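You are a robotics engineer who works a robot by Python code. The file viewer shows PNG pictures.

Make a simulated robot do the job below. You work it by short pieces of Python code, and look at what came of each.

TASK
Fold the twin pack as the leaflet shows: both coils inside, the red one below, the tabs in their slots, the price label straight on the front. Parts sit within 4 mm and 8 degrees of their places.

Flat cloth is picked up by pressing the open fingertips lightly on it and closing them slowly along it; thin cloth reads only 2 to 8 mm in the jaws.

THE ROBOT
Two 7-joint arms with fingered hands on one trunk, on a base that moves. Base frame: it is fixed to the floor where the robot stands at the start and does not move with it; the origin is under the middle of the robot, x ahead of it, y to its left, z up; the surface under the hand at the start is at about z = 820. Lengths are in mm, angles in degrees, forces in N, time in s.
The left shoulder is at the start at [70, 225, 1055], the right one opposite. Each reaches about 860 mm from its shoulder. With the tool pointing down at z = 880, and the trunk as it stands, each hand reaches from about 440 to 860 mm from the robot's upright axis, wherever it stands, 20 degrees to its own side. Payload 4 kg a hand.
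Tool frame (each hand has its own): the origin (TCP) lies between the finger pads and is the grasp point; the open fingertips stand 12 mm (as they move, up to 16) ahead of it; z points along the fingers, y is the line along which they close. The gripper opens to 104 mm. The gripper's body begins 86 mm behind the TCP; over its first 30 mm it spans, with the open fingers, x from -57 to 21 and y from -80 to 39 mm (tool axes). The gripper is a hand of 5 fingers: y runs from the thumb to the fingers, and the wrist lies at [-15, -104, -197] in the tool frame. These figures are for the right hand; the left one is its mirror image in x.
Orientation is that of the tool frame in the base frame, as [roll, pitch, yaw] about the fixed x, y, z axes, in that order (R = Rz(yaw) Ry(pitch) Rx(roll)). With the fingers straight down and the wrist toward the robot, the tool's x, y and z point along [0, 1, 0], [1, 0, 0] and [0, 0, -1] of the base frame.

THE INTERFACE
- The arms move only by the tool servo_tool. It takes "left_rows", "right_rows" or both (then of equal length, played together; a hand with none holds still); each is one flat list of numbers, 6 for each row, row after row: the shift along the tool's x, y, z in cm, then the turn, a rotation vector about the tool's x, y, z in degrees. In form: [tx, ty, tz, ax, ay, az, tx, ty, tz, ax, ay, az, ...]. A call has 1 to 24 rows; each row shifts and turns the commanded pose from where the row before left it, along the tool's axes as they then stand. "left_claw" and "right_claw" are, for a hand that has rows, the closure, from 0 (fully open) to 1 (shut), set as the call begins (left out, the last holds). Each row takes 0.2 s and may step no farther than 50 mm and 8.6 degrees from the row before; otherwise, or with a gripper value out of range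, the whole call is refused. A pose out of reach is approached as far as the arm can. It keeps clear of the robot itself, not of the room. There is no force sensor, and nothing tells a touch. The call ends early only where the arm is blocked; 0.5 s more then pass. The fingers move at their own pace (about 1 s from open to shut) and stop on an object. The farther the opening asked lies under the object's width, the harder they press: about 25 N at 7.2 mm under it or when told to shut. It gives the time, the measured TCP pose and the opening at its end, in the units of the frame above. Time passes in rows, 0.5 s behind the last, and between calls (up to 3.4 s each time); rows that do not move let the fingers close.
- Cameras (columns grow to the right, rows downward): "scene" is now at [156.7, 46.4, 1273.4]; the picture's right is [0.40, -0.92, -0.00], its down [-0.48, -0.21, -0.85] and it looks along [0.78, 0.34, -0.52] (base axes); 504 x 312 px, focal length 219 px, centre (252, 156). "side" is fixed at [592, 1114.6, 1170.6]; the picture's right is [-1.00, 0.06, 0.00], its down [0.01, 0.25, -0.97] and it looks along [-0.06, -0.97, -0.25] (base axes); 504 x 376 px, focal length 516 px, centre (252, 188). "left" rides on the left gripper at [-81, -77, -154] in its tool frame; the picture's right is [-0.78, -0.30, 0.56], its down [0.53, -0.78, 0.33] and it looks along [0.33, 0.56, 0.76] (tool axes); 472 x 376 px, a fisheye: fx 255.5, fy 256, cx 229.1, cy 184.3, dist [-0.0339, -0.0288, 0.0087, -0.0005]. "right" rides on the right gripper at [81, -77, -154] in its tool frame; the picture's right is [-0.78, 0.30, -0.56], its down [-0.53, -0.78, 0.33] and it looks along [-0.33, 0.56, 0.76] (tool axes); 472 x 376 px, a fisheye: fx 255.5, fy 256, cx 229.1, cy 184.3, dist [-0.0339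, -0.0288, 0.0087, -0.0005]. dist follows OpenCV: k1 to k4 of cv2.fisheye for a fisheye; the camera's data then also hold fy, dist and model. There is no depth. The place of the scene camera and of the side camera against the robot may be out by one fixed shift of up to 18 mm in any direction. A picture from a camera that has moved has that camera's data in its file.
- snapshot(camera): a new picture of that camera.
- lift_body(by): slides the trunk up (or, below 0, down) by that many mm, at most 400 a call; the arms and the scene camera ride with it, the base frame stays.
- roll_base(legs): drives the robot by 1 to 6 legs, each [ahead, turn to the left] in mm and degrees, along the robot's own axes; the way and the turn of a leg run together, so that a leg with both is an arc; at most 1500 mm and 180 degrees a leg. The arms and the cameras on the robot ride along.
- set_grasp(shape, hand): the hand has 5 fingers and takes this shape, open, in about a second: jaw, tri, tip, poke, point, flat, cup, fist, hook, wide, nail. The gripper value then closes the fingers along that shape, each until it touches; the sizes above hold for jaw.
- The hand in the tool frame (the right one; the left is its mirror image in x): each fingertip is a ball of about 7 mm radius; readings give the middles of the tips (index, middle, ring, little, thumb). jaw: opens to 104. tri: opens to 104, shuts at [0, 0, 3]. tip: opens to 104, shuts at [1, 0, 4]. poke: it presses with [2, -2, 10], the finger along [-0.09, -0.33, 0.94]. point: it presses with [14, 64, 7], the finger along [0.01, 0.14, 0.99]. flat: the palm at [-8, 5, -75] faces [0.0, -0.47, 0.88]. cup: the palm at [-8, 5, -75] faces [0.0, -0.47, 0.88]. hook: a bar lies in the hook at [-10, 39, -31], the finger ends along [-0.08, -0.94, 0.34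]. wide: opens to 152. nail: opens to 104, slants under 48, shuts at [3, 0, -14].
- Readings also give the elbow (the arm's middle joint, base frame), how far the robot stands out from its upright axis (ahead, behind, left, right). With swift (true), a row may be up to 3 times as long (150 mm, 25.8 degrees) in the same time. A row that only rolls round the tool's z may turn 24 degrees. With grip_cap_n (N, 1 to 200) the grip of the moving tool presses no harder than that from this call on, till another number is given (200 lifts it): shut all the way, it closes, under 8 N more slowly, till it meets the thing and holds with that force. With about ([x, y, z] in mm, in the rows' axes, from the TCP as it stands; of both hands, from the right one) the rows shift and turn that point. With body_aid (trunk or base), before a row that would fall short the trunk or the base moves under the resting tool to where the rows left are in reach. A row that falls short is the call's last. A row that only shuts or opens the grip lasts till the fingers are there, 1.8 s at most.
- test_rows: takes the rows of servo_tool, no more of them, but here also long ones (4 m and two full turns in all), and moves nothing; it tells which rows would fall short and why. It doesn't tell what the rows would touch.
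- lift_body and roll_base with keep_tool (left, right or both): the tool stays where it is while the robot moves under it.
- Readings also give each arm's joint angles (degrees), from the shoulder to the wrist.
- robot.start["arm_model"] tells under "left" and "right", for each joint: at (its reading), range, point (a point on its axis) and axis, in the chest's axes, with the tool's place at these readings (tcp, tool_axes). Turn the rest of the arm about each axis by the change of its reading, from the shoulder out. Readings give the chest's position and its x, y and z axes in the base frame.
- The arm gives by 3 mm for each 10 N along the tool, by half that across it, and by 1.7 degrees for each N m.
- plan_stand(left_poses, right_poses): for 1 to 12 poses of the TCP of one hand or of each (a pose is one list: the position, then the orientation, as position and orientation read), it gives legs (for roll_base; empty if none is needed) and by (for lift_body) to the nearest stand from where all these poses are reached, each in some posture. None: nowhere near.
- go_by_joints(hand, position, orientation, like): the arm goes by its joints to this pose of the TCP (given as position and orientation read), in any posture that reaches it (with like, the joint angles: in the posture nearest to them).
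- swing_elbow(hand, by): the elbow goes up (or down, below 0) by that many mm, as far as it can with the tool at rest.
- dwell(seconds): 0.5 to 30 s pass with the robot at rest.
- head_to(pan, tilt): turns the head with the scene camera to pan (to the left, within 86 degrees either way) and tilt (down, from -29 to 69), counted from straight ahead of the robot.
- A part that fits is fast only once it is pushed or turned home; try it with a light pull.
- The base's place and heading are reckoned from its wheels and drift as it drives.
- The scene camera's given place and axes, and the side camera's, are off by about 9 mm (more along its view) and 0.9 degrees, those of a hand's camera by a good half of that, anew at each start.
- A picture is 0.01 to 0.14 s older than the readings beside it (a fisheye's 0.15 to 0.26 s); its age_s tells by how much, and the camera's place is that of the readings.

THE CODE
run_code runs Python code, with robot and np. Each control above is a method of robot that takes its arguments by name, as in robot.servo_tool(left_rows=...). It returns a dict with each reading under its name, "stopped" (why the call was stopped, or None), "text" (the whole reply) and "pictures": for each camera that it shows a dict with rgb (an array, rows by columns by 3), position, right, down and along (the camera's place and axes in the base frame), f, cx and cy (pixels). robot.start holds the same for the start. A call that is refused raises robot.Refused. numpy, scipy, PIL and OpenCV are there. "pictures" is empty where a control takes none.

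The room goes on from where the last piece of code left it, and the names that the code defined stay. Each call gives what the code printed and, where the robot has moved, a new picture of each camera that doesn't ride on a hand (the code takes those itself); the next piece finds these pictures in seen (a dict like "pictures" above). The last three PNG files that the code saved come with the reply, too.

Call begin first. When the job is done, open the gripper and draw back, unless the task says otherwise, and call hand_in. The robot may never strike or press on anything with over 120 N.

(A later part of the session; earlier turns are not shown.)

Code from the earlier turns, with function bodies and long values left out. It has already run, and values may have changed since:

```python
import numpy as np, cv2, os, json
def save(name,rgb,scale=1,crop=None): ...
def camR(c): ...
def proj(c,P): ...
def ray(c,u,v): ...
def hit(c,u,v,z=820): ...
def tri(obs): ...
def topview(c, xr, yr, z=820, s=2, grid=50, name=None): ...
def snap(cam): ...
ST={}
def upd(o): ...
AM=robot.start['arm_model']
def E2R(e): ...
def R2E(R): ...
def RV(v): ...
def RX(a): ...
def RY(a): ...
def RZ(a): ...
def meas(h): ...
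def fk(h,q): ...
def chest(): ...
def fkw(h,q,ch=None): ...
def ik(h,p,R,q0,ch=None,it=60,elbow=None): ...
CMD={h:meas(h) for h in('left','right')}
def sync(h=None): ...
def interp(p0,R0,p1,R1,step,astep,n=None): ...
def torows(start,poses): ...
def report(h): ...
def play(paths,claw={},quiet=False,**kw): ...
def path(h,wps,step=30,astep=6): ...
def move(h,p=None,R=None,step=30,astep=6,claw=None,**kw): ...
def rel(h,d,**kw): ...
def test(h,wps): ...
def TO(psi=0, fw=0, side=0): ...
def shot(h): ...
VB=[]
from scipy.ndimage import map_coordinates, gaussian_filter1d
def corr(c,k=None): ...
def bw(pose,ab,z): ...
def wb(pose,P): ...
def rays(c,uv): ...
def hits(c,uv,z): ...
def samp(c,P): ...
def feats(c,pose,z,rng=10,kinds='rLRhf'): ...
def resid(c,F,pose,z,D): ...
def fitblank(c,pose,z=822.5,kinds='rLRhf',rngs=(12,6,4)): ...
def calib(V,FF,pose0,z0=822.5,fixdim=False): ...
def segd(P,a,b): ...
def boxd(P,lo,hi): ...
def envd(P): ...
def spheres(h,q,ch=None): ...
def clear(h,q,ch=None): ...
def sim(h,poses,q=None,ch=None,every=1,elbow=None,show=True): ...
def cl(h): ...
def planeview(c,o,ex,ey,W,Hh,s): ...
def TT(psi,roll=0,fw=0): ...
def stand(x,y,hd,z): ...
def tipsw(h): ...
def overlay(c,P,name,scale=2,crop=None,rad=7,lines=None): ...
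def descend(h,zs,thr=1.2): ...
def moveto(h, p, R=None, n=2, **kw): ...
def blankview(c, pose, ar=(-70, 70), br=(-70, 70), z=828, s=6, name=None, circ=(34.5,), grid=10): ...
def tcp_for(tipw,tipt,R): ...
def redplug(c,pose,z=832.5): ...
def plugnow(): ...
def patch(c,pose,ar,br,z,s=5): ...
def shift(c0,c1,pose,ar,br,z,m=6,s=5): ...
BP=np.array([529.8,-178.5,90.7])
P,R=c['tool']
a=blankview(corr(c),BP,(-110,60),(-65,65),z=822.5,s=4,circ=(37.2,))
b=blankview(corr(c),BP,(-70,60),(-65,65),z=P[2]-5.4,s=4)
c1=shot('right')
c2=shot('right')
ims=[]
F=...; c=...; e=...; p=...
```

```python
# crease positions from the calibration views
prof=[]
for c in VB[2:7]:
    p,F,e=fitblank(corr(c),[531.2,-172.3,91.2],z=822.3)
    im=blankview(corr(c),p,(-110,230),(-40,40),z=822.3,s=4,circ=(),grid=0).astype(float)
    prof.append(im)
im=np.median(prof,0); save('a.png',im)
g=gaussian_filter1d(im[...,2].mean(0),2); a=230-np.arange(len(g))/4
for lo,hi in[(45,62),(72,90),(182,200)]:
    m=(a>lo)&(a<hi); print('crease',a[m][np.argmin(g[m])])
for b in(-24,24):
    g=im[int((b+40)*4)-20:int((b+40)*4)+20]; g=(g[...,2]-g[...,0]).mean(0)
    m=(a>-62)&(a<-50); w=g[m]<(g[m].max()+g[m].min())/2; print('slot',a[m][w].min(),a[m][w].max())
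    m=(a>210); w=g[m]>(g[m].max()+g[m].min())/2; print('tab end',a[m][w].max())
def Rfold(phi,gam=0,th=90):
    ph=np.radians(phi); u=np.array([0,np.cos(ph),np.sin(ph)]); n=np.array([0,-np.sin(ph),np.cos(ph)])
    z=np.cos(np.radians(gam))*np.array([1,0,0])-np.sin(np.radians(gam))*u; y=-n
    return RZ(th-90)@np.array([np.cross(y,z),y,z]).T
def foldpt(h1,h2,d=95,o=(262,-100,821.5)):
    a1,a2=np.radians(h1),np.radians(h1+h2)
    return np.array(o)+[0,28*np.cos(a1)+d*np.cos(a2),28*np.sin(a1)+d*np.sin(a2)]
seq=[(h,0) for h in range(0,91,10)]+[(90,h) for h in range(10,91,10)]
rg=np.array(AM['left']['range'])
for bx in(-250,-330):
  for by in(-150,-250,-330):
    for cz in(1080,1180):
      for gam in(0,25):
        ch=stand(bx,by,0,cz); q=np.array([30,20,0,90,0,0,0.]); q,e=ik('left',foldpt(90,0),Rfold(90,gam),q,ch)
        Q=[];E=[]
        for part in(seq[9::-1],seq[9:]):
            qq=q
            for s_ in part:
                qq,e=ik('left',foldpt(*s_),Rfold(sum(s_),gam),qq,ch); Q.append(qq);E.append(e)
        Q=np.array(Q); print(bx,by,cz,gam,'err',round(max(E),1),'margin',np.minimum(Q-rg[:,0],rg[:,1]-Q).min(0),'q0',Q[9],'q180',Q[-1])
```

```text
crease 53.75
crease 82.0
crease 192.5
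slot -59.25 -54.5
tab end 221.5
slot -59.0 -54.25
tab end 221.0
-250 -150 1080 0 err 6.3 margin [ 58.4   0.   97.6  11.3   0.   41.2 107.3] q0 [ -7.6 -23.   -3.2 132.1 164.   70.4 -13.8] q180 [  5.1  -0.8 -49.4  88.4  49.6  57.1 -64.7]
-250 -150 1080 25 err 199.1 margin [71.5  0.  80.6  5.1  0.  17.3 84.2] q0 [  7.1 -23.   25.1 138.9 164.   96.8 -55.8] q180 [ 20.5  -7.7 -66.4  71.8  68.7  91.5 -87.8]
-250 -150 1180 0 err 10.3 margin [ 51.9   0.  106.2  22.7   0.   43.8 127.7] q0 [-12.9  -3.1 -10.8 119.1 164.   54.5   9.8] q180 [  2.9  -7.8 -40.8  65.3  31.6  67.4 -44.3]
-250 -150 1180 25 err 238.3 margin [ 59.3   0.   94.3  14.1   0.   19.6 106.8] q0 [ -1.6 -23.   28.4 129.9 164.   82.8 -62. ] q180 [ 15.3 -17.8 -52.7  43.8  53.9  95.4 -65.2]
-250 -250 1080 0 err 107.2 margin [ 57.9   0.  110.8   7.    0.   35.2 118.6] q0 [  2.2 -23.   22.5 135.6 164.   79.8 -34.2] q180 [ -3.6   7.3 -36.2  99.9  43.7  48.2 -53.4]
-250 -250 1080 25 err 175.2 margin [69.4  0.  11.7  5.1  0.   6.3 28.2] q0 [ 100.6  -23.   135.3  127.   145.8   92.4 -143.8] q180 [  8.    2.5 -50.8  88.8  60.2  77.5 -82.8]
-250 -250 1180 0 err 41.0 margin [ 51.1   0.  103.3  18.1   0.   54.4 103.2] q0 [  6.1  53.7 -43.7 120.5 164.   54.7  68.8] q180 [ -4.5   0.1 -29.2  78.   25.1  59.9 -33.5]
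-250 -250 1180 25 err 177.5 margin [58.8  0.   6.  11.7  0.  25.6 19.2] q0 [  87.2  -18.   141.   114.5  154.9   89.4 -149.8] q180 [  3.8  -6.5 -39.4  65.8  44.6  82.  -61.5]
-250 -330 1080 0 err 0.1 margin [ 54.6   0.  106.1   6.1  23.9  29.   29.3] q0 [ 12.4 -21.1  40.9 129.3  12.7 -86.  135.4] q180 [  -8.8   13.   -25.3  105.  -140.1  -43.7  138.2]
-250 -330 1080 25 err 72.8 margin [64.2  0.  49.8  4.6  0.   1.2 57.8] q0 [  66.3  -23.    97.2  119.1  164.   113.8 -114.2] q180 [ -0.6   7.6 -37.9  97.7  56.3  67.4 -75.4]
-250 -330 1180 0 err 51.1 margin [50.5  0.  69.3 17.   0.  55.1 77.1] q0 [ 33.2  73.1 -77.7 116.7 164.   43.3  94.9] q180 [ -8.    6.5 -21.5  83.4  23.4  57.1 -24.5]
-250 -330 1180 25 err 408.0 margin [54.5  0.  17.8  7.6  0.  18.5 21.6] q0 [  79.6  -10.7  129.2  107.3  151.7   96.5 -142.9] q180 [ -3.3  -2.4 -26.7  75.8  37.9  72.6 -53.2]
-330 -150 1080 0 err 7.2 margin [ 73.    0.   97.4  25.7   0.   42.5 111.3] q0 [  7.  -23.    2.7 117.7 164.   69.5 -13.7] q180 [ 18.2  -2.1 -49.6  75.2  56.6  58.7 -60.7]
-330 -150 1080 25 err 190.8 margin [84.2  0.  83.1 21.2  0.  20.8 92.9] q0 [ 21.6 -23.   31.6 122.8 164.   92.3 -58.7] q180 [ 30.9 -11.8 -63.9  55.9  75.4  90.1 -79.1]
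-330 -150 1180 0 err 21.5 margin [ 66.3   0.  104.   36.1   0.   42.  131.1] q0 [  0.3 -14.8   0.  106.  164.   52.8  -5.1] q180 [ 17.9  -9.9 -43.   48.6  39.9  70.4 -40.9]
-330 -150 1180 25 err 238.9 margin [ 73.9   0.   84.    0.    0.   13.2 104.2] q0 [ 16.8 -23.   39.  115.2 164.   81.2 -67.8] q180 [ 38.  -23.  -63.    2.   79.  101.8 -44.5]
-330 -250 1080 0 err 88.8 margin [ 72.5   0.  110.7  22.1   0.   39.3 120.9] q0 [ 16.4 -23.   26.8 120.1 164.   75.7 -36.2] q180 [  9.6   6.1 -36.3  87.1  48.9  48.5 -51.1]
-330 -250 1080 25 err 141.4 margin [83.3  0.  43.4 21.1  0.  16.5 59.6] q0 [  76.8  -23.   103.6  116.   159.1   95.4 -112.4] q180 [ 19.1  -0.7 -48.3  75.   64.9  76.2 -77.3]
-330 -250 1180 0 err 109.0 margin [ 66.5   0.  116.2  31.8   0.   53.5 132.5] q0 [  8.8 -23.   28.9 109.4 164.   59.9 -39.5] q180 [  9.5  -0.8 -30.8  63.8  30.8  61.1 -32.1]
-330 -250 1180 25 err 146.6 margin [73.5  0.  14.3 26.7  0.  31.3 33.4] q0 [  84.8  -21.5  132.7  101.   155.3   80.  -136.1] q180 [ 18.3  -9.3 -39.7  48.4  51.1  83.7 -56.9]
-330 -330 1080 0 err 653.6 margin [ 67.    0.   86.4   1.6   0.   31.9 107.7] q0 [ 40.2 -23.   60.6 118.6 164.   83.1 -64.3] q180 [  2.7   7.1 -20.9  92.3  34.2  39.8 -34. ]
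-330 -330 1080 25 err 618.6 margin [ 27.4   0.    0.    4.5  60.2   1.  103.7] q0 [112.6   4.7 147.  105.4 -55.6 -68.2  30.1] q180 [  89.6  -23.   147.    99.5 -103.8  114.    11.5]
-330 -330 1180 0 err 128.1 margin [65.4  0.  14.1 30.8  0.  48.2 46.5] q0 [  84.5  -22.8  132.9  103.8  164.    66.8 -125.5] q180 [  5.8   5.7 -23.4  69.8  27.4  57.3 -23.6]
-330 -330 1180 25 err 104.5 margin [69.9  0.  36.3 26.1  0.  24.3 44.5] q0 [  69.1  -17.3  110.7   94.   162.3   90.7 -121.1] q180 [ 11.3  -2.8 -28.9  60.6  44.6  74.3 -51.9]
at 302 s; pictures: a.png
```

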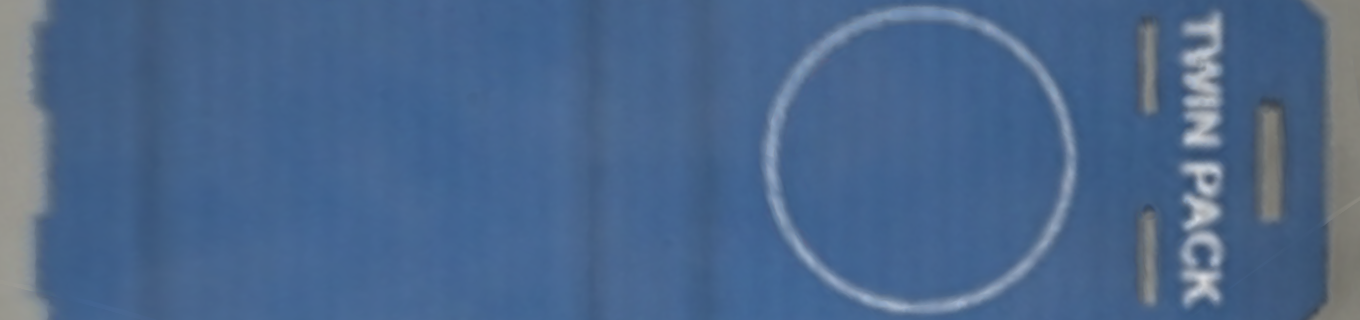

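```python
import itertools,time
_M={}
for h in AM:
    ax=np.array(AM[h]['axis']); ax/=np.linalg.norm(ax,axis=1)[:,None]
    K=np.array([[[0,-a[2],a[1]],[a[2],0,-a[0]],[-a[1],a[0],0]] for a in ax])
    U,_,Vt=np.linalg.svd(np.array(AM[h]['tool_axes']).T)
    _M[h]=(ax,K,K@K,np.array(AM[h]['point']),np.array(AM[h]['at']),np.array(AM[h]['tcp']),U@Vt)
def fk(h,q):
    ax,K,K2,pt,at,tcp,R0=_M[h]; an=np.radians(np.asarray(q)-at)
    Rs=np.eye(3)+np.sin(an)[:,None,None]*K+(1-np.cos(an))[:,None,None]*K2
    R=np.eye(3); t=np.zeros(3); pts=np.empty((7,3)); axs=np.empty((7,3))
    for i in range(7):
        pts[i]=R@pt[i]+t; axs[i]=R@ax[i]; R=R@Rs[i]; t=pts[i]-R@pt[i]
    return R@tcp+t,R@R0,pts,axs
def rvec(M):
    v=np.array([M[2,1]-M[1,2],M[0,2]-M[2,0],M[1,0]-M[0,1]])/2; s=np.linalg.norm(v); c=(np.trace(M)-1)/2
    return v if s<1e-9 else v/s*np.arctan2(s,c)
def ik2(h,p,R,q0,ch=None,it=40,k=0.0):
    q=np.array(q0,float); rg=np.array(AM[h]['range']); mid=rg.mean(1); half=(rg[:,1]-rg[:,0])/2
    for j in range(it):
        P,Q,pts,axs=fkw(h,q,ch); e=np.r_[p-P,200*rvec(R@Q.T)]
        J=np.vstack([np.cross(axs,P-pts).T,200*axs.T]); Ji=J.T@np.linalg.inv(J@J.T+25*np.eye(6))
        dq=np.degrees(Ji@e)
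        if k and j<it-4:
            x=(q-mid)/half; dq+=(np.eye(7)-Ji@J)@(-k*x**7)
        dq*=min(1,20/max(abs(dq).max(),1e-9)); q=np.clip(q+dq,rg[:,0],rg[:,1])
        if abs(dq).max()<0.02: break
    return q,np.linalg.norm(e)
def margin(h,q):
    rg=np.array(AM[h]['range']); return np.minimum(q-rg[:,0],rg[:,1]-q)
def Rf(phi,gam,alt):
    R=Rfold(phi,gam); return R if alt=='A' else R@RZ(180)
rs=np.random.RandomState(0); out=[]; t0=time.time()
for alt,bx,by,cz,gam in itertools.product('AB',(-280,-380),(-100,-220,-340),(980,1120),(-20,0,20)):
    ch=stand(bx,by,0,cz); best=(-99,)
    for q0 in ([20,20,0,90,0,-50,100],[20,20,0,90,100,50,0],[20,20,0,90,-100,50,0],[20,20,0,90,0,-50,-100],[40,60,-40,90,100,-50,100],[40,60,-40,90,-100,-50,0]):
        q,e=ik2('left',foldpt(0,0),Rf(0,gam,alt),q0,ch,k=10)
        if e>2: continue
        Q=[q]
        for s_ in seq[1:]:
            q,e=ik2('left',foldpt(*s_),Rf(sum(s_),gam,alt),q,ch,it=10,k=10); Q.append(q)
            if e>3: break
        else:
            Q=np.array(Q); m=min(margin('left',q).min() for q in Q); st=abs(np.diff(Q,axis=0)).max()
            if st<35 and m>best[0]: best=(round(m),alt,bx,by,cz,gam,round(st),Q[0],Q[9],Q[-1])
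    if best[0]>-99: out.append(best)
out.sort(key=lambda t:-t[0]); print(time.time()-t0)
for t in out[:25]: print(t)
```

```text
32.79091691970825
(37, 'B', -380, -340, 1120, -20, 12, array([ 14.6,  23.7, -23.7,  65. ,  55.6,  61.7, -32.6]), array([ 22.5,  50.1, -36.8,  95.4,  22.6,  22.6, -70.7]), array([  76.8,   46.4, -103.4,  106.1,   18.7,  -41.9, -103.1]))
(34, 'B', -380, -220, 1120, -20, 8, array([ 14.6,  11.2, -25.7,  66.9,  51.1,  62.6, -43.4]), array([ 22.8,  33.4, -37. ,  99.3,  23.7,   8.8, -85.5]), array([  61.3,   28.5,  -83.5,  100.3,   16.8,  -57.8, -113.5]))
(34, 'B', -380, -220, 1120, 0, 9, array([ 14.3,  21.4, -28.9,  68.6,  43.3,  56.1, -20.1]), array([ 30.7,  40. , -41.4, 108.3,  20. , -14.8, -60.3]), array([ 61.4,  17.7, -84.2,  94.8,  10.4, -78.2, -97.8]))
(32, 'B', -380, -340, 1120, 0, 14, array([ 15.5,  31.4, -26.1,  61.2,  42.4,  59.4,  -5.2]), array([ 33.3,  60.1, -46.3, 104.2,  11.4,   3.4, -37.5]), array([  75.4,   36.6, -101.8,  105.2,   16.5,  -66.3,  -87. ]))
(31, 'B', -380, -220, 980, -20, 9, array([ 13.8,  14.6, -21.5,  94.3,  67.7,  45.6, -67.6]), array([  30. ,   29.5,  -24.9,  111.9,   46.4,  -16.5, -103.5]), array([  71.2,   28.6,  -72.2,  107.8,   33. ,  -71.8, -122.7]))
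(30, 'B', -380, -100, 980, -20, 22, array([  23.6,    9.8,  -42.1,   87.9, -104.3,  -61.8,  100.3]), array([ 58.6,  31.4, -67.5, 107.7, -35.3, -29.1,  -8.5]), array([ 104.6,    6.8, -111.6,   93.9,   45.7,  -55.9,  -89.4]))
(30, 'B', -380, -340, 980, -20, 16, array([ 11.5,  27.3, -13.6,  92.7,  69.9,  42.4, -54.1]), array([ 36.9,  59.8, -38.4, 107.8,  37.5,   7.6, -71. ]), array([ 100.9,   48.9, -108.3,  113.8,   43. ,  -46.2, -111.1]))
(29, 'B', -380, -100, 1120, -20, 28, array([  24.7,    6.1,  -49.6,   59.2, -112.2,  -77.3,  123.2]), array([ 34.4,  23.8, -55.9,  95.3, -84.7, -16.7,  20.8]), array([  82.4,    6.1, -110.4,   86.4,   24.3,  -56. ,  -87.4]))
(28, 'B', -380, -220, 980, 0, 21, array([ 27.8,  43.4, -50.8,  95.8, -94.2, -56.8, 131.2]), array([ 92.7,  54.9, -97.1, 115.6, -12.3, -24.1,  12.6]), array([ 107.4,   14.8, -114.7,  102.3,   46.1,  -69.9,  -76.3]))
(28, 'B', -380, -340, 980, 0, 20, array([ 11.6,  40.4, -17.5,  89.5,  58.2,  39.2, -20.7]), array([ 74.5,  70.4, -75.3, 111.4,  25.8,  -3.8, -30.6]), array([ 101.3,   37.8, -108.5,  112.9,   38.6,  -68.3,  -88.6]))
(27, 'B', -280, -100, 1120, -20, 24, array([  15.2,   15.9,  -59. ,   80.1, -108.3,  -85. ,  112.2]), array([ 26.2,  30.7, -60.9, 114. , -71.1, -26.4,   1.1]), array([ 69.3,  10.3, -99.9, 105. ,  13. , -76. , -91.4]))
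(27, 'B', -380, -220, 980, 20, 19, array([ 18.7,  39.7, -29.5,  89.7,  45.8,  38.4,  -3.3]), array([ 106.4,   52.5, -102.1,  111.3,   46.3,  -22.7,  -21.3]), array([ 104.8,    3.7, -112.4,   89.4,   53.9,  -85.3,  -67.8]))
(26, 'B', -380, -220, 1120, 20, 14, array([ 20.2,  29.5, -36.1,  61.4,  32.6,  59.9,   7. ]), array([ 73.3,  52.2, -86. , 109.4,  18.8, -21.2, -15.7]), array([  82.3,    3.2, -110.3,   81.7,   33. ,  -85.4,  -66.5]))
(25, 'A', -380, -340, 1120, 20, 12, array([ 14.3,  21.3,  13.2,  93.2,  45.5, -66. , 147.5]), array([ 22.4,   2. , -17.9, 107.6, -48.5, -78.8, 122.5]), array([  25.7,   12.7,  -53. ,   68.6, -105.3,  -76.3,  118.3]))
(25, 'B', -380, -340, 1120, 20, 9, array([  28.2,    4.9,   48. ,   46.7,  117.1,  -79.3, -124.4]), array([  23.3,   19.4,    5.7,  105.3,   61.4,  -66.3, -109.5]), array([  43.4,   19.5,  -58.9,   96.7,   -4.7,  -89.8, -106.6]))
(24, 'B', -380, -340, 980, 20, 10, array([ 17.8,  13.2,  23.7,  78.7, -44.8,  49.1,  69.1]), array([  49.2,   52.4,  -25.5,  107.2, -103.4,   49.8,   99.2]), array([  94.7,   27. , -100.3,  104.3, -140.4,   89.9,  101.2]))
(21, 'B', -280, -100, 1120, 0, 27, array([  10.9,   24.5,  -53.8,   86. , -117.1,  -69.2,  131.2]), array([ 45. ,  36.2, -73.9, 123.1, -27.7, -42.7, -11.9]), array([  71.3,   -2.1, -102.2,   94.5,   18.4,  -92.4,  -76.4]))
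(21, 'B', -380, -100, 980, 0, 15, array([ 15.7,  12.1, -28.8,  94. ,  59.8,  36.6, -54.3]), array([ 37.6,   4.1, -25.8, 111.4,  22.3, -51.2, -85.1]), array([  75.5,   -2.5,  -77.9,   83.8,   21.5,  -91.1, -102.6]))
(19, 'B', -280, -220, 1120, -20, 26, array([  11.5,   31.2,  -53.5,   86.7, -104.1,  -82.9,  121.3]), array([ 23.6,  51.4, -56.7, 118.3, -91.9, -26. ,  34.6]), array([  72. ,   31.5, -103.7,  119.3,   10.2,  -68.9,  -90.9]))
(19, 'B', -380, -100, 1120, 0, 11, array([ 16.7,   9.7, -34.7,  66.5,  43.8,  57.3, -32.2]), array([ 25.4,  12.1, -34. , 104.2,  18.1, -27.5, -82.5]), array([  55.3,   -4. ,  -75.9,   75.9,    1.3,  -80.3, -104.3]))
(17, 'B', -280, -340, 1120, -20, 10, array([ -4.6,  26.8, -16.9,  85.1,  54.9,  62. , -36.6]), array([ -3.2,  54. , -19.2, 114.1,  25. ,  20.4, -78.2]), array([  44.9,   53.8,  -73.1,  125.7,   11.6,  -56.7, -116.4]))
(16, 'A', -380, -220, 1120, 20, 10, array([ 16.3,  -5.6,  17.7, 102. ,  21.7, -73.3, 142.2]), array([ 27.6,  -7.2, -31.4,  97.5, -58.7, -87.6, 130.8]), array([  33.6,   -2.8,  -64.1,   52.4, -100.8,  -85.5,  115. ]))
(16, 'B', -280, -100, 980, -20, 16, array([ 17.7,  20.3, -54.3, 106.4, -99.5, -74.1,  90. ]), array([ 53.5,  35.7, -69.9, 127.6, -32.7, -43. , -17.3]), array([  97. ,    9.4, -101.1,  112.6,   38.3,  -76.8,  -85. ]))
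(14, 'B', -280, -220, 1120, 0, 27, array([  16.9,   43.3,  -63.7,   87.8, -105.2,  -78.8,  140.3]), array([ 46.2,  59.6, -74.5, 127.7, -39.7, -29.9,  10.2]), array([  74.4,   18.2, -106. ,  113.1,   15.7,  -89.9,  -74.2]))
(13, 'A', -280, -100, 1120, -20, 7, array([  4.2,  -7.5, -29.1, 111. , 138.3,  78.9,  41.2]), array([ 19.3, -10.5, -54. ,  81.9,  83.3,  91.4,  -0. ]), array([ 24. ,   7. , -68.7,  75.2,  62.2,  61.7, -47.6]))
at 302 s; pictures: none, as the robot has not moved
```

```python
move('right',[500,-190,1170],TT(25),step=25); cl('right')
o=upd(robot.roll_base(legs=[[0,85]])); sync(); print(ST['robot x, y, heading'],o['stopped'])
upd(robot.head_to(pan=86,tilt=40)); B1=snap('scene'); save('a.png',B1['rgb'],2)
upd(robot.head_to(pan=86,tilt=15)); B2=snap('scene'); save('c.png',B2['rgb'],2)
topview(B1,(-2000,0),(-1200,1200),z=0,s=0.45,grid=200,name='b.png')
```

```text
right p [ 498.7 -191.2 1169.4] err [-1.3 -1.2 -0.6] rot [-0.   0.1 -0.1] w 83.4 q [ 76.5 108.7 -72.6 121.7  93.2 -54.8   4.8] el [ 129.5 -378.6 1356.1] stop None
right {'leaf': (268, 'fing'), 'wall': (204, 'fing'), 'table': (377, 'fing'), 'disp': (749, 'fing')}
[1.0, 148.3, 99.2] None
at 313 s; pictures: scene, side, a.png, c.png, b.png
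```

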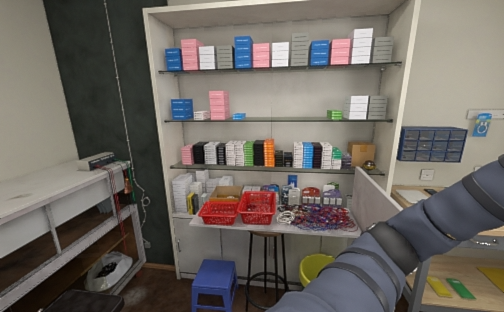

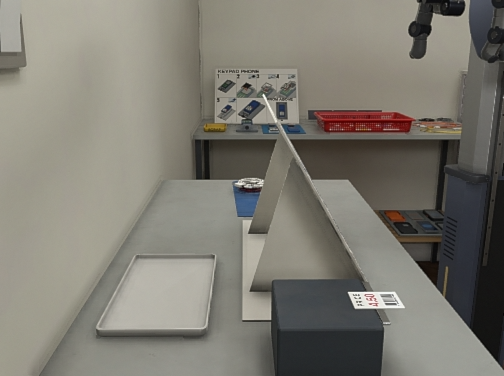

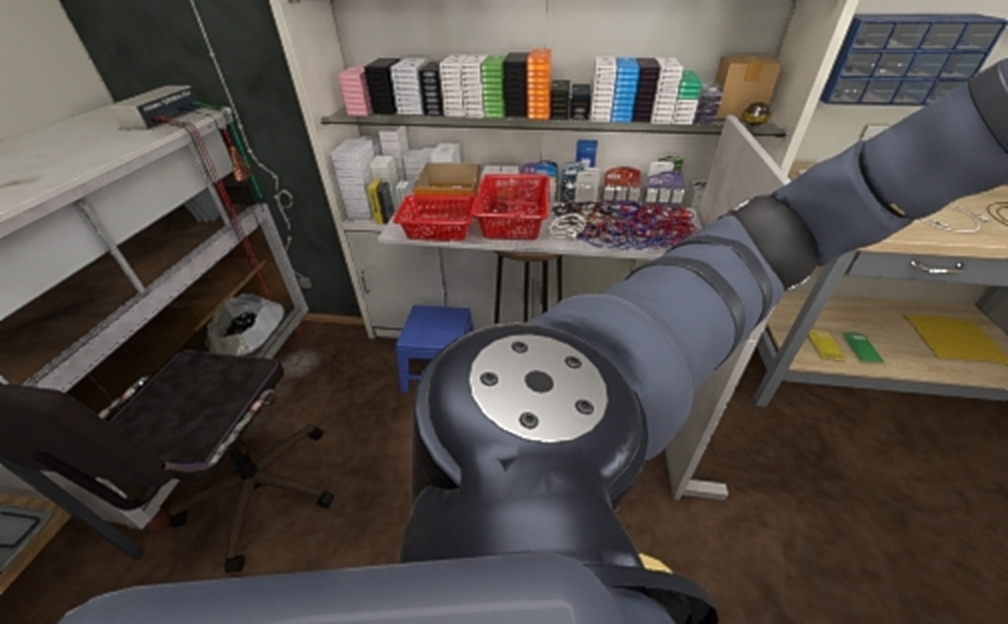

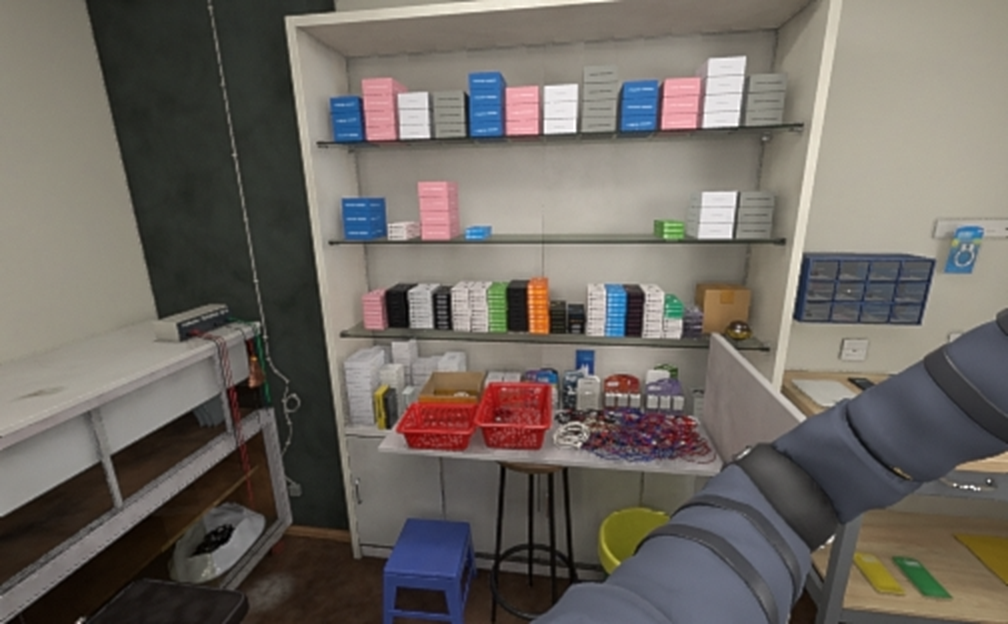

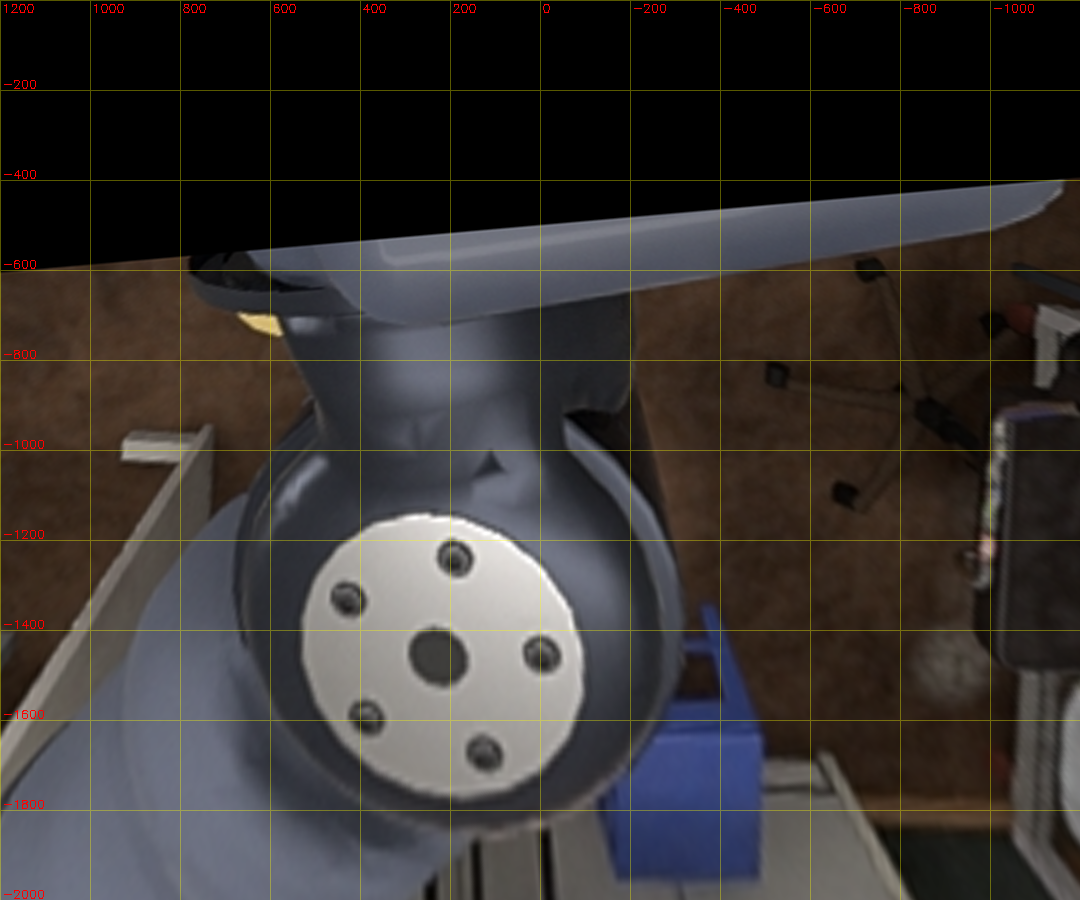

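```python
o=upd(robot.roll_base(legs=[[0,-34],[-406,0],[0,-65]])); sync(); print(ST['robot x, y, heading'],o['stopped']); report('left'); report('right')
upd(robot.head_to(pan=5,tilt=45))
o=upd(robot.lift_body(by=-130)); sync(); report('left'); report('right'); print(ST['chest position']); cl('left'); cl('right')
```

```text
[-166.4, -220.6, 1.9] None
left p [ 376.7   79.3 1354. ] err [0. 0. 0.] rot [0. 0. 0.] w 103.7 q [  81.    41.8  -32.    99.7   58.7 -114.9   33.6] el [ 142.2  231.1 1307.9] stop None
right p [ 238.9 -660.4 1168.3] err [0. 0. 0.] rot [0. 0. 0.] w 83.4 q [ 76.1 108.6 -72.5 121.6  93.3 -54.5   4.8] el [-163.2 -759.7 1355.6] stop None
left p [ 375.7   79.4 1225.7] err [0. 0. 0.] rot [0. 0. 0.] w 103.7 q [  80.9   41.9  -32.1   99.8   58.7 -114.8   33.7] el [ 144.9  230.2 1177.6] stop None
right p [ 240.8 -661.1 1038.7] err [0. 0. 0.] rot [0. 0. 0.] w 83.4 q [ 75.5 108.6 -72.2 121.6  93.3 -54.2   4.8] el [-161.  -758.7 1228.2] stop None
[-165.8, -215.4, 1200.3]
left {'leaf': (185, 'fing'), 'wall': (338, 'fing'), 'table': (319, 'upper'), 'disp': (410, 'upper')}
right {'leaf': (736, 'cam'), 'wall': (448, 'fing'), 'table': (437, 'fing'), 'disp': (1106, 'upper')}
at 325 s; pictures: scene, side
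```

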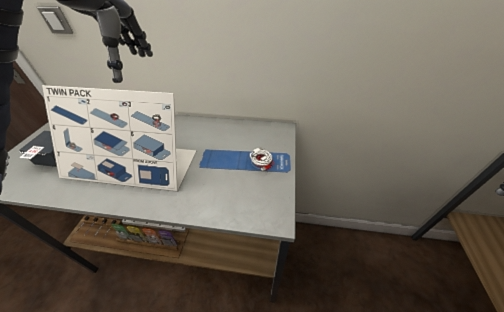

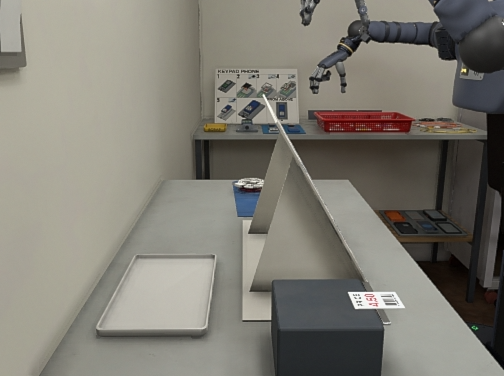

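```python
move('right',[330,-480,1000],TT(0),step=25); upd(robot.swing_elbow(hand='right',by=-120)); report('right')
move('right',[470,-310,920],TT(15),step=25); c1=shot('right')
p,F,e=fitblank(corr(c1),BP,kinds='LRhf',rngs=(25,12,6,4)); print(p,len(F),e,[sum(f[0]==k for f in F) for k in 'LRhf']); BP=p
move('right',[350,-260,950],TT(35,0,-15),step=25); c2=shot('right')
topview(corr(c1),(220,640),(-350,150),z=821,s=2,name='a.png'); topview(corr(c2),(220,640),(-350,150),z=821,s=2,name='b.png')
```

```text
right p [ 328.2 -478.9  999.9] err [-1.8  1.1 -0.1] rot [0.1 0.  0.2] w 83.4 q [ 74.3  71.6 -72.6 127.7  56.3 -75.1  59.7] el [  39.  -738.  1171.8] stop None
right p [ 328.6 -479.2  999.8] err [-1.4  0.8 -0.2] rot [0.1 0.  0.3] w 83.4 q [ 34.7  55.1 -23.2 127.7  47.1 -94.3  44.2] el [  43.4 -702.  1049.3] stop None
right p [ 468.3 -308.9  919.4] err [-1.7  1.1 -0.6] rot [0.1 0.1 0. ] w 83.4 q [ 49.8  23.7 -44.4  91.1  32.6 -79.9  29.3] el [ 158.6 -549.8 1011.5] stop None
[ 529.9 -160.1   91.7] 94 0.24451762033018865 [39, 34, 15, 6]
right p [ 348.1 -258.5  950.8] err [-1.9  1.5  0.8] rot [ 0.   0.1 -0.1] w 83.4 q [  53.    20.6  -47.3  103.    47.9 -100.2   23.6] el [ 174.3 -535.2 1021.5] stop None
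at 334 s; pictures: scene, side, a.png, b.png
```

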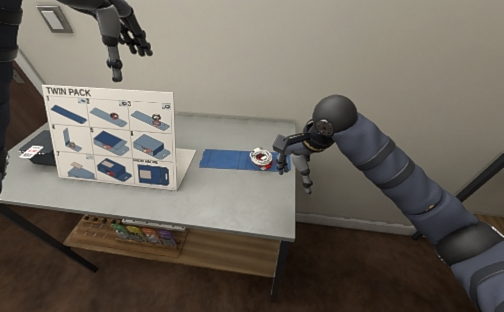

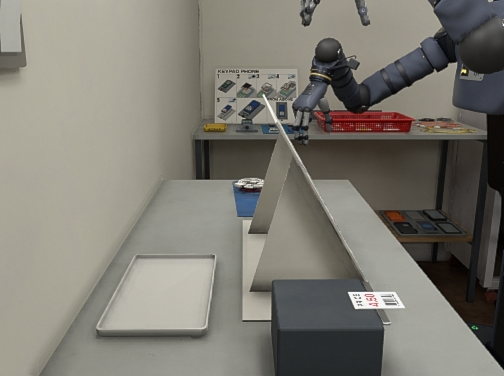

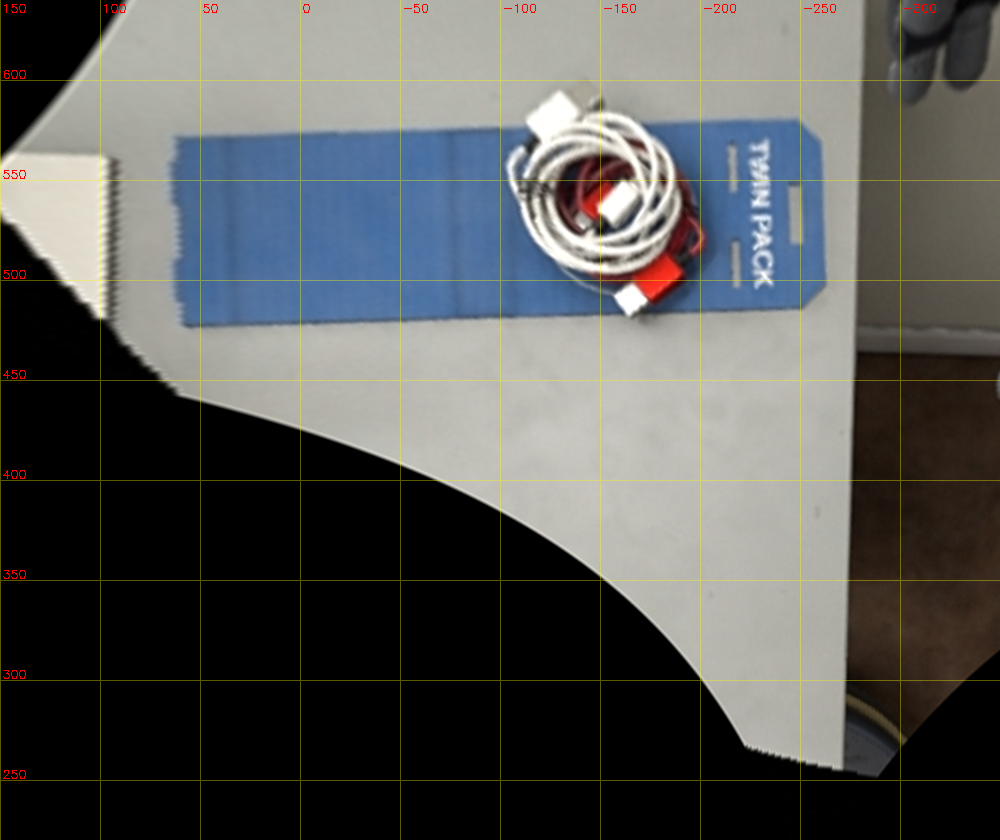

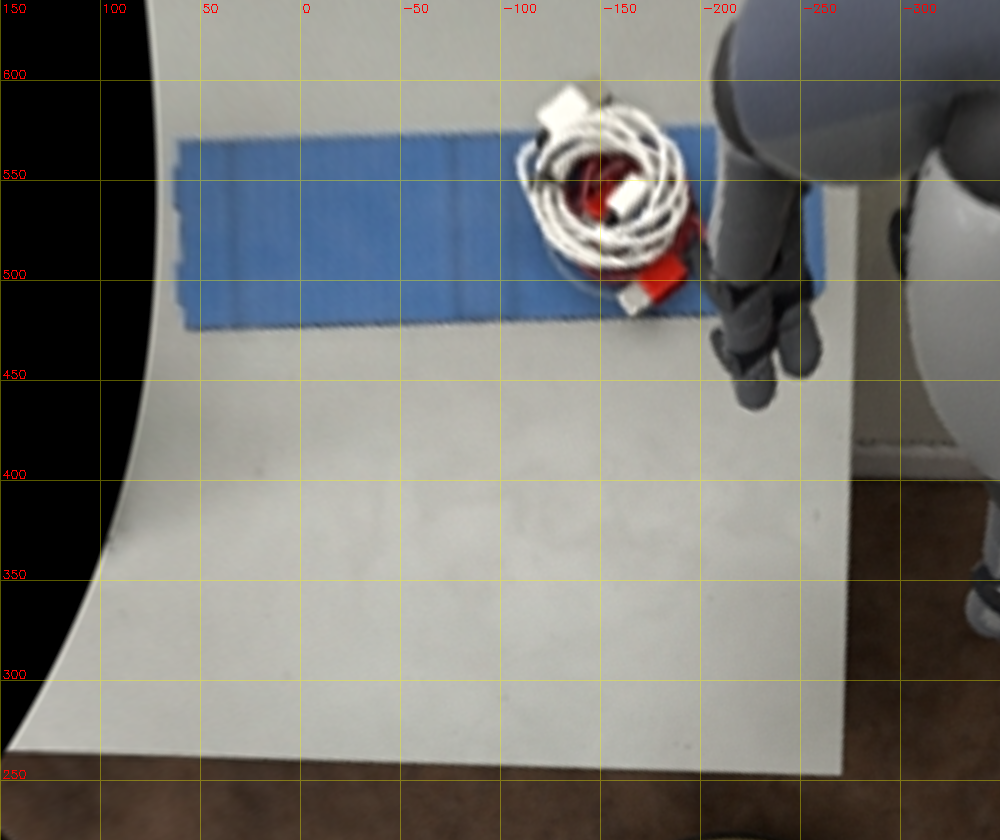

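```python
ENVOFF=np.array([-6,14,0.])
Ph=bw(BP,[-78,-7],850); print(Ph)
move('right',Ph+[0,0,40],TO(1.7,1),step=25,claw=0.6); moveto('right',Ph,step=10); print(tipsw('right')[[0,1,4]],wb(BP,tipsw('right')[[0,1,4]]))
descend('right',CMD['right'][0][2]-np.array([8,12,14,15.5,17,18.5]),thr=2.6)
c=shot('right'); save('a.png',c['rgb'],2); DR0=c
```

```text
[ 539.2 -237.8  850. ]
right p [ 539.  -237.6  890.1] err [-0.2  0.2  0.1] rot [-0.   0.1  0.2] w 41.4 q [ 57.1   6.  -48.9  63.8  19.1 -73.3  40.8] el [ 197.9 -449.  1030.4] stop None
right p [ 540.  -238.8  850.1] err [-0.3  0.3 -0.2] rot [0.1 0.  0.2] w 41.4 q [ 55.1   5.8 -50.9  60.2  18.3 -67.9  41.9] el [ 189.5 -449.2 1020.9] stop None
[[ 567.7 -229.   846.8]
 [ 568.3 -247.4  847.1]
 [ 511.7 -239.6  846. ]] [[-70.  -35.7]
 [-88.4 -35.8]
 [-79.   20.5]]
842.32 [ 539.3 -239.3  842.4] [-1.  -0.2  0.1]
838.32 [ 538.6 -238.6  835.8] [-1.7  0.5 -2.5]
836.32 [ 539.9 -238.7  836.1] [-0.4  0.4 -0.2]
834.82 [ 539.9 -237.9  834.5] [-0.4  1.2 -0.3]
833.32 [ 538.6 -238.2  835.6] [-1.7  0.9  2.3]
831.82 [ 538.7 -238.4  835.4] [-1.6  0.7  3.6]
at 343 s; pictures: scene, side, a.png
```

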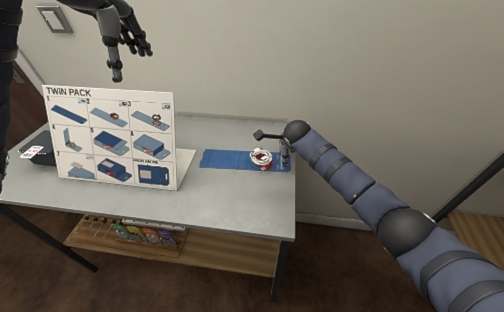

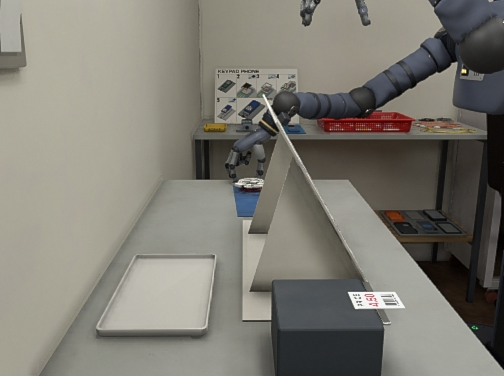

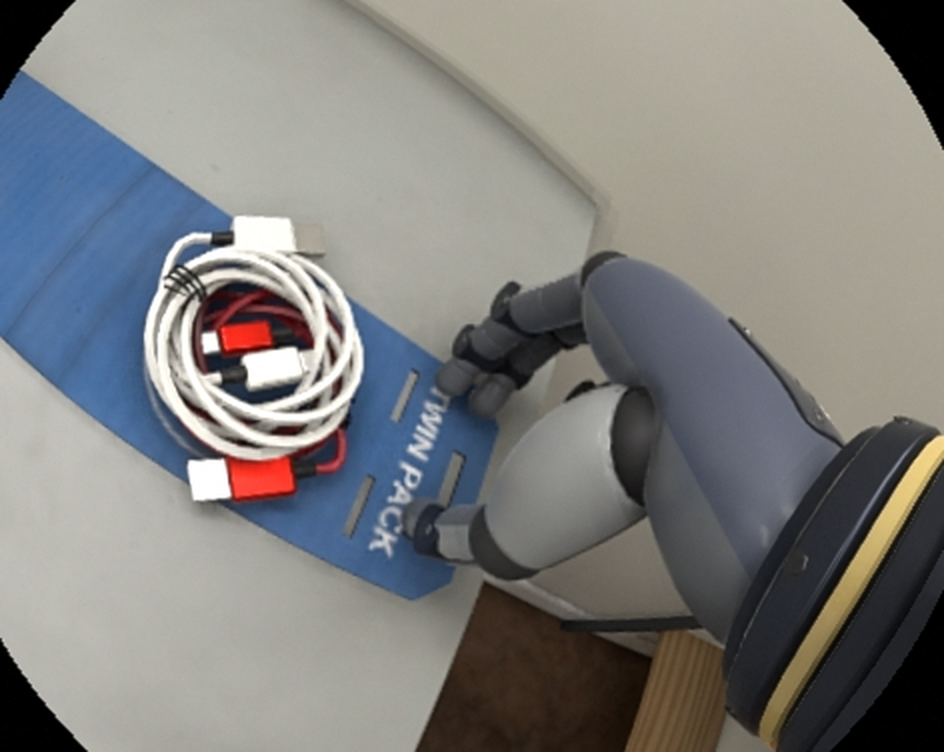

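```python
rel('right',[-80,0,0],step=4)
c=shot('right'); save('a.png',np.hstack([DR0['rgb'],c['rgb']]),1.6)
p,F,e=fitblank(corr(c),BP+[-80,0,0],kinds='LRhf',rngs=(12,6,4)); print(p,len(F),e)
```

```text
right p [ 459.1 -239.1  832.6] err [-1.2  0.   0.8] rot [ 0.  -0.1  0.3] w 42.4 q [ 44.8  12.7 -52.8  82.6  13.4 -76.8  49.6] el [ 150.5 -487.3  979.5] stop None
Traceback (most recent call last):
  File "code15", line 67, in <lambda>
    r=least_squares(lambda p:resid(c,F,p,z,DIM),pose,loss='soft_l1',f_scale=0.5); pose=r.x
                             ~~~~~^^^^^^^^^^^^^
  File "code15", line 61, in resid
    ab=wb(pose,hits(c,np.array([f[1] for f in F]),z)); k=np.array([f[0] for f in F])
               ~~~~^^^^^^^^^^^^^^^^^^^^^^^^^^^^^^^^^
  File "code15", line 28, in hits
    d=rays(c,uv); p=np.asarray(c['position'],float)
  File "code15", line 20, in rays
    x=(uv[:,0]-c['cx'])/c['f']; y=(uv[:,1]-c['cy'])/c['fy']; td=np.hypot(x,y); th=td.copy(); k=c['dist']
       ~~^^^^^
IndexError: too many indices for array: array is 1-dimensional, but 2 were indexed
at 348 s; pictures: scene, side, a.png
```

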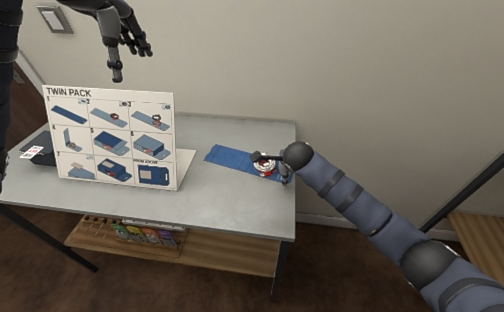

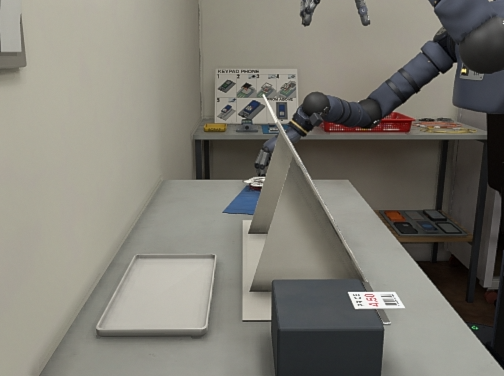

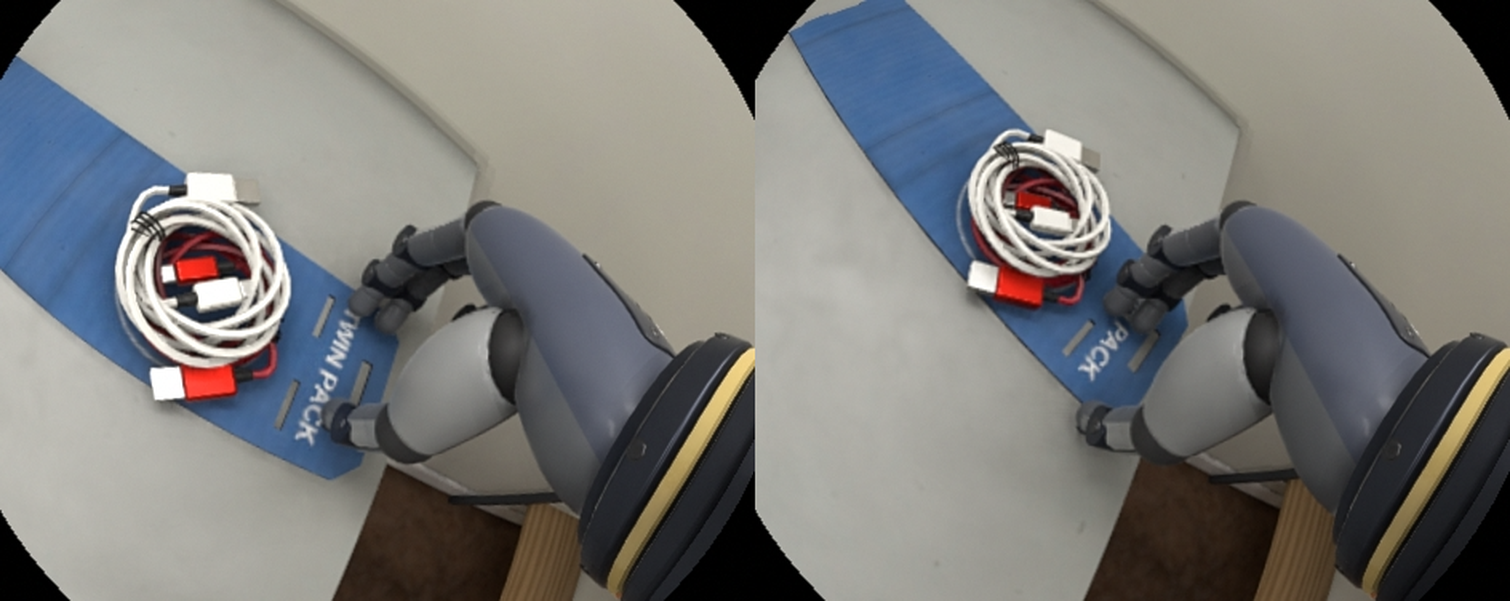

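```python
rel('right',[0,0,45],step=8)
move('right',[500,-260,905],TT(10,0,-10),step=20); c=shot('right')
topview(corr(c),(400,640),(-300,120),z=822,s=2.4,name='a.png')
p,F,e=fitblank(corr(c),[502,-160,78],kinds='LRhf',rngs=(20,12,6,4)); print(p,len(F),e,[sum(f[0]==k for f in F) for k in 'LRhf']); BP=p
save('b.png',np.hstack([blankview(corr(c),p,z=z,s=4.5) for z in (841,829)]))
```

```text
right p [ 459.  -239.3  878.5] err [-1.3 -0.2  1.7] rot [-0.   0.1  0.2] w 41.4 q [ 47.6  12.7 -50.8  86.4  15.7 -83.   48.2] el [ 159.9 -486.5  993.5] stop None
right p [ 499.2 -259.3  904.7] err [-0.8  0.7 -0.3] rot [0.3 0.2 0.3] w 41.4 q [ 58.3   9.8 -46.2  68.3  32.  -83.5  29.1] el [ 195.8 -472.4 1039.5] stop None
[ 501.6 -172.2   75.3] 93 0.13247501472753323 [39, 36, 11, 7]
at 351 s; pictures: scene, side, a.png, b.png
```

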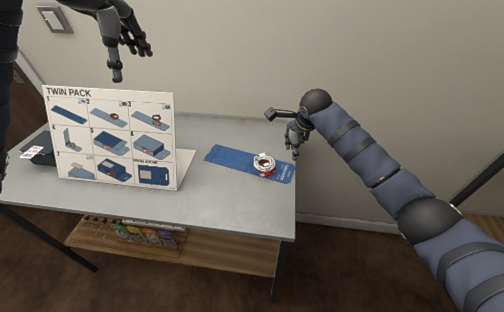

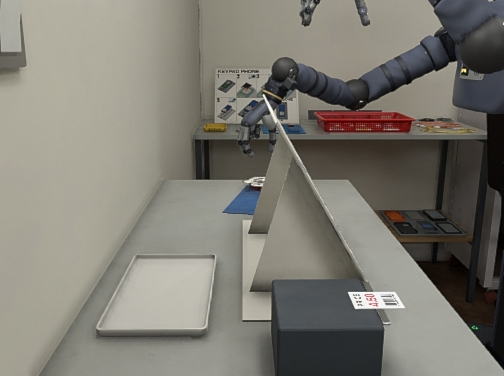

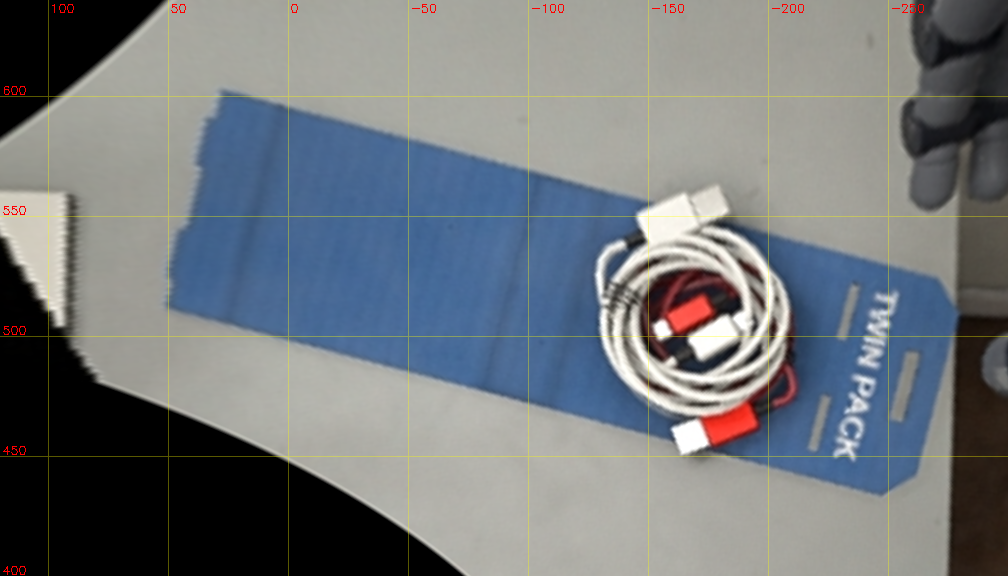

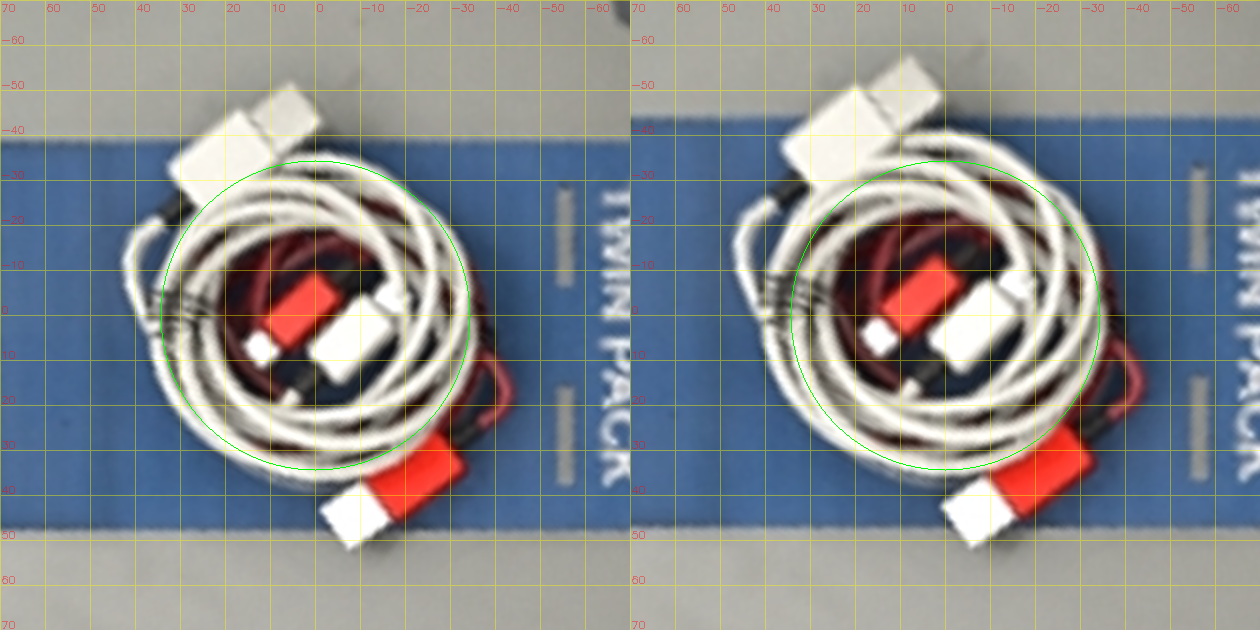

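```python
move('right',[400,-500,980],TO(0),step=25)
PL=[([400,-60,1150],TO(-15)),([440,-90,930],TO(-30)),([470,-60,900],TO(-60)),([480,-120,900],TO(0)),([500,-80,900],TO(-30,-15)),([440,-110,900],TO(-40,20)),([440,-120,950],TO(-90))]
for i in range(len(PL)): sim('left',path('left',PL[:i+1]))
test('left',PL)
```

```text
right p [ 398.  -499.2  980.7] err [-2.   0.8  0.7] rot [ 0.2  0.1 -0.1] w 41.4 q [ 39.3  50.1 -26.6 111.6  44.1 -87.8  35. ] el [  72.6 -683.3 1041.4] stop None
left q [  74.2   29.3  -39.5  102.    55.6 -104.8   32.8] ikerr 0.0 elbow [ 178.1  170.2 1134.5] {'leaf': (157, 'fing'), 'wall': (301, 'fing'), 'table': (265, 'upper'), 'disp': (412, 'upper')}
left q [ 52.4  29.3 -47.6  93.4  48.3 -74.2  13.5] ikerr 0.0 elbow [ 133.   167.3 1030.5] {'leaf': (120, 'palm'), 'wall': (261, 'fing'), 'table': (136, 'fing'), 'disp': (398, 'upper')}
left q [ 56.7  27.5 -47.1  70.7  74.1 -70.8 -35.2] ikerr 0.0 elbow [ 149.1  158.7 1046.8] {'leaf': (52, 'wrist'), 'wall': (242, 'fing'), 'table': (106, 'fing'), 'disp': (398, 'upper')}
left q [ 53.9  17.5 -52.6  83.6  25.  -80.4  45.1] ikerr 0.0 elbow [ 158.2  103.4 1021. ] {'leaf': (52, 'wrist'), 'wall': (222, 'fing'), 'table': (105, 'fing'), 'disp': (398, 'upper')}
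left q [ 64.4  15.7 -51.7  59.   52.9 -78.7  -0.7] ikerr 0.0 elbow [ 189.1   94.4 1071.9] {'leaf': (52, 'wrist'), 'wall': (190, 'fing'), 'table': (92, 'fing'), 'disp': (398, 'upper')}
left q [ 38.5  33.6 -43.2  97.5  50.8 -46.9  -1. ] ikerr 0.0 elbow [ 77.6 188.2 987.7] {'leaf': (52, 'wrist'), 'wall': (190, 'fing'), 'table': (92, 'fing'), 'disp': (398, 'upper')}
left q [ 66.8  21.3 -53.8  64.7  89.5 -83.3 -57.4] ikerr 0.0 elbow [ 184.8  125.2 1086.9] {'leaf': (52, 'wrist'), 'wall': (190, 'fing'), 'table': (92, 'fing'), 'disp': (396, 'upper')}
every row is in reach
left fingertips at the last pose, as now bent (base frame): [[435.0, -178.0, 947.0], [452.0, -179.0, 946.0], [469.0, -180.0, 950.0], [484.0, -177.0, 969.0], [441.0, -61.0, 948.0]]
at 353 s; pictures: scene, side
```

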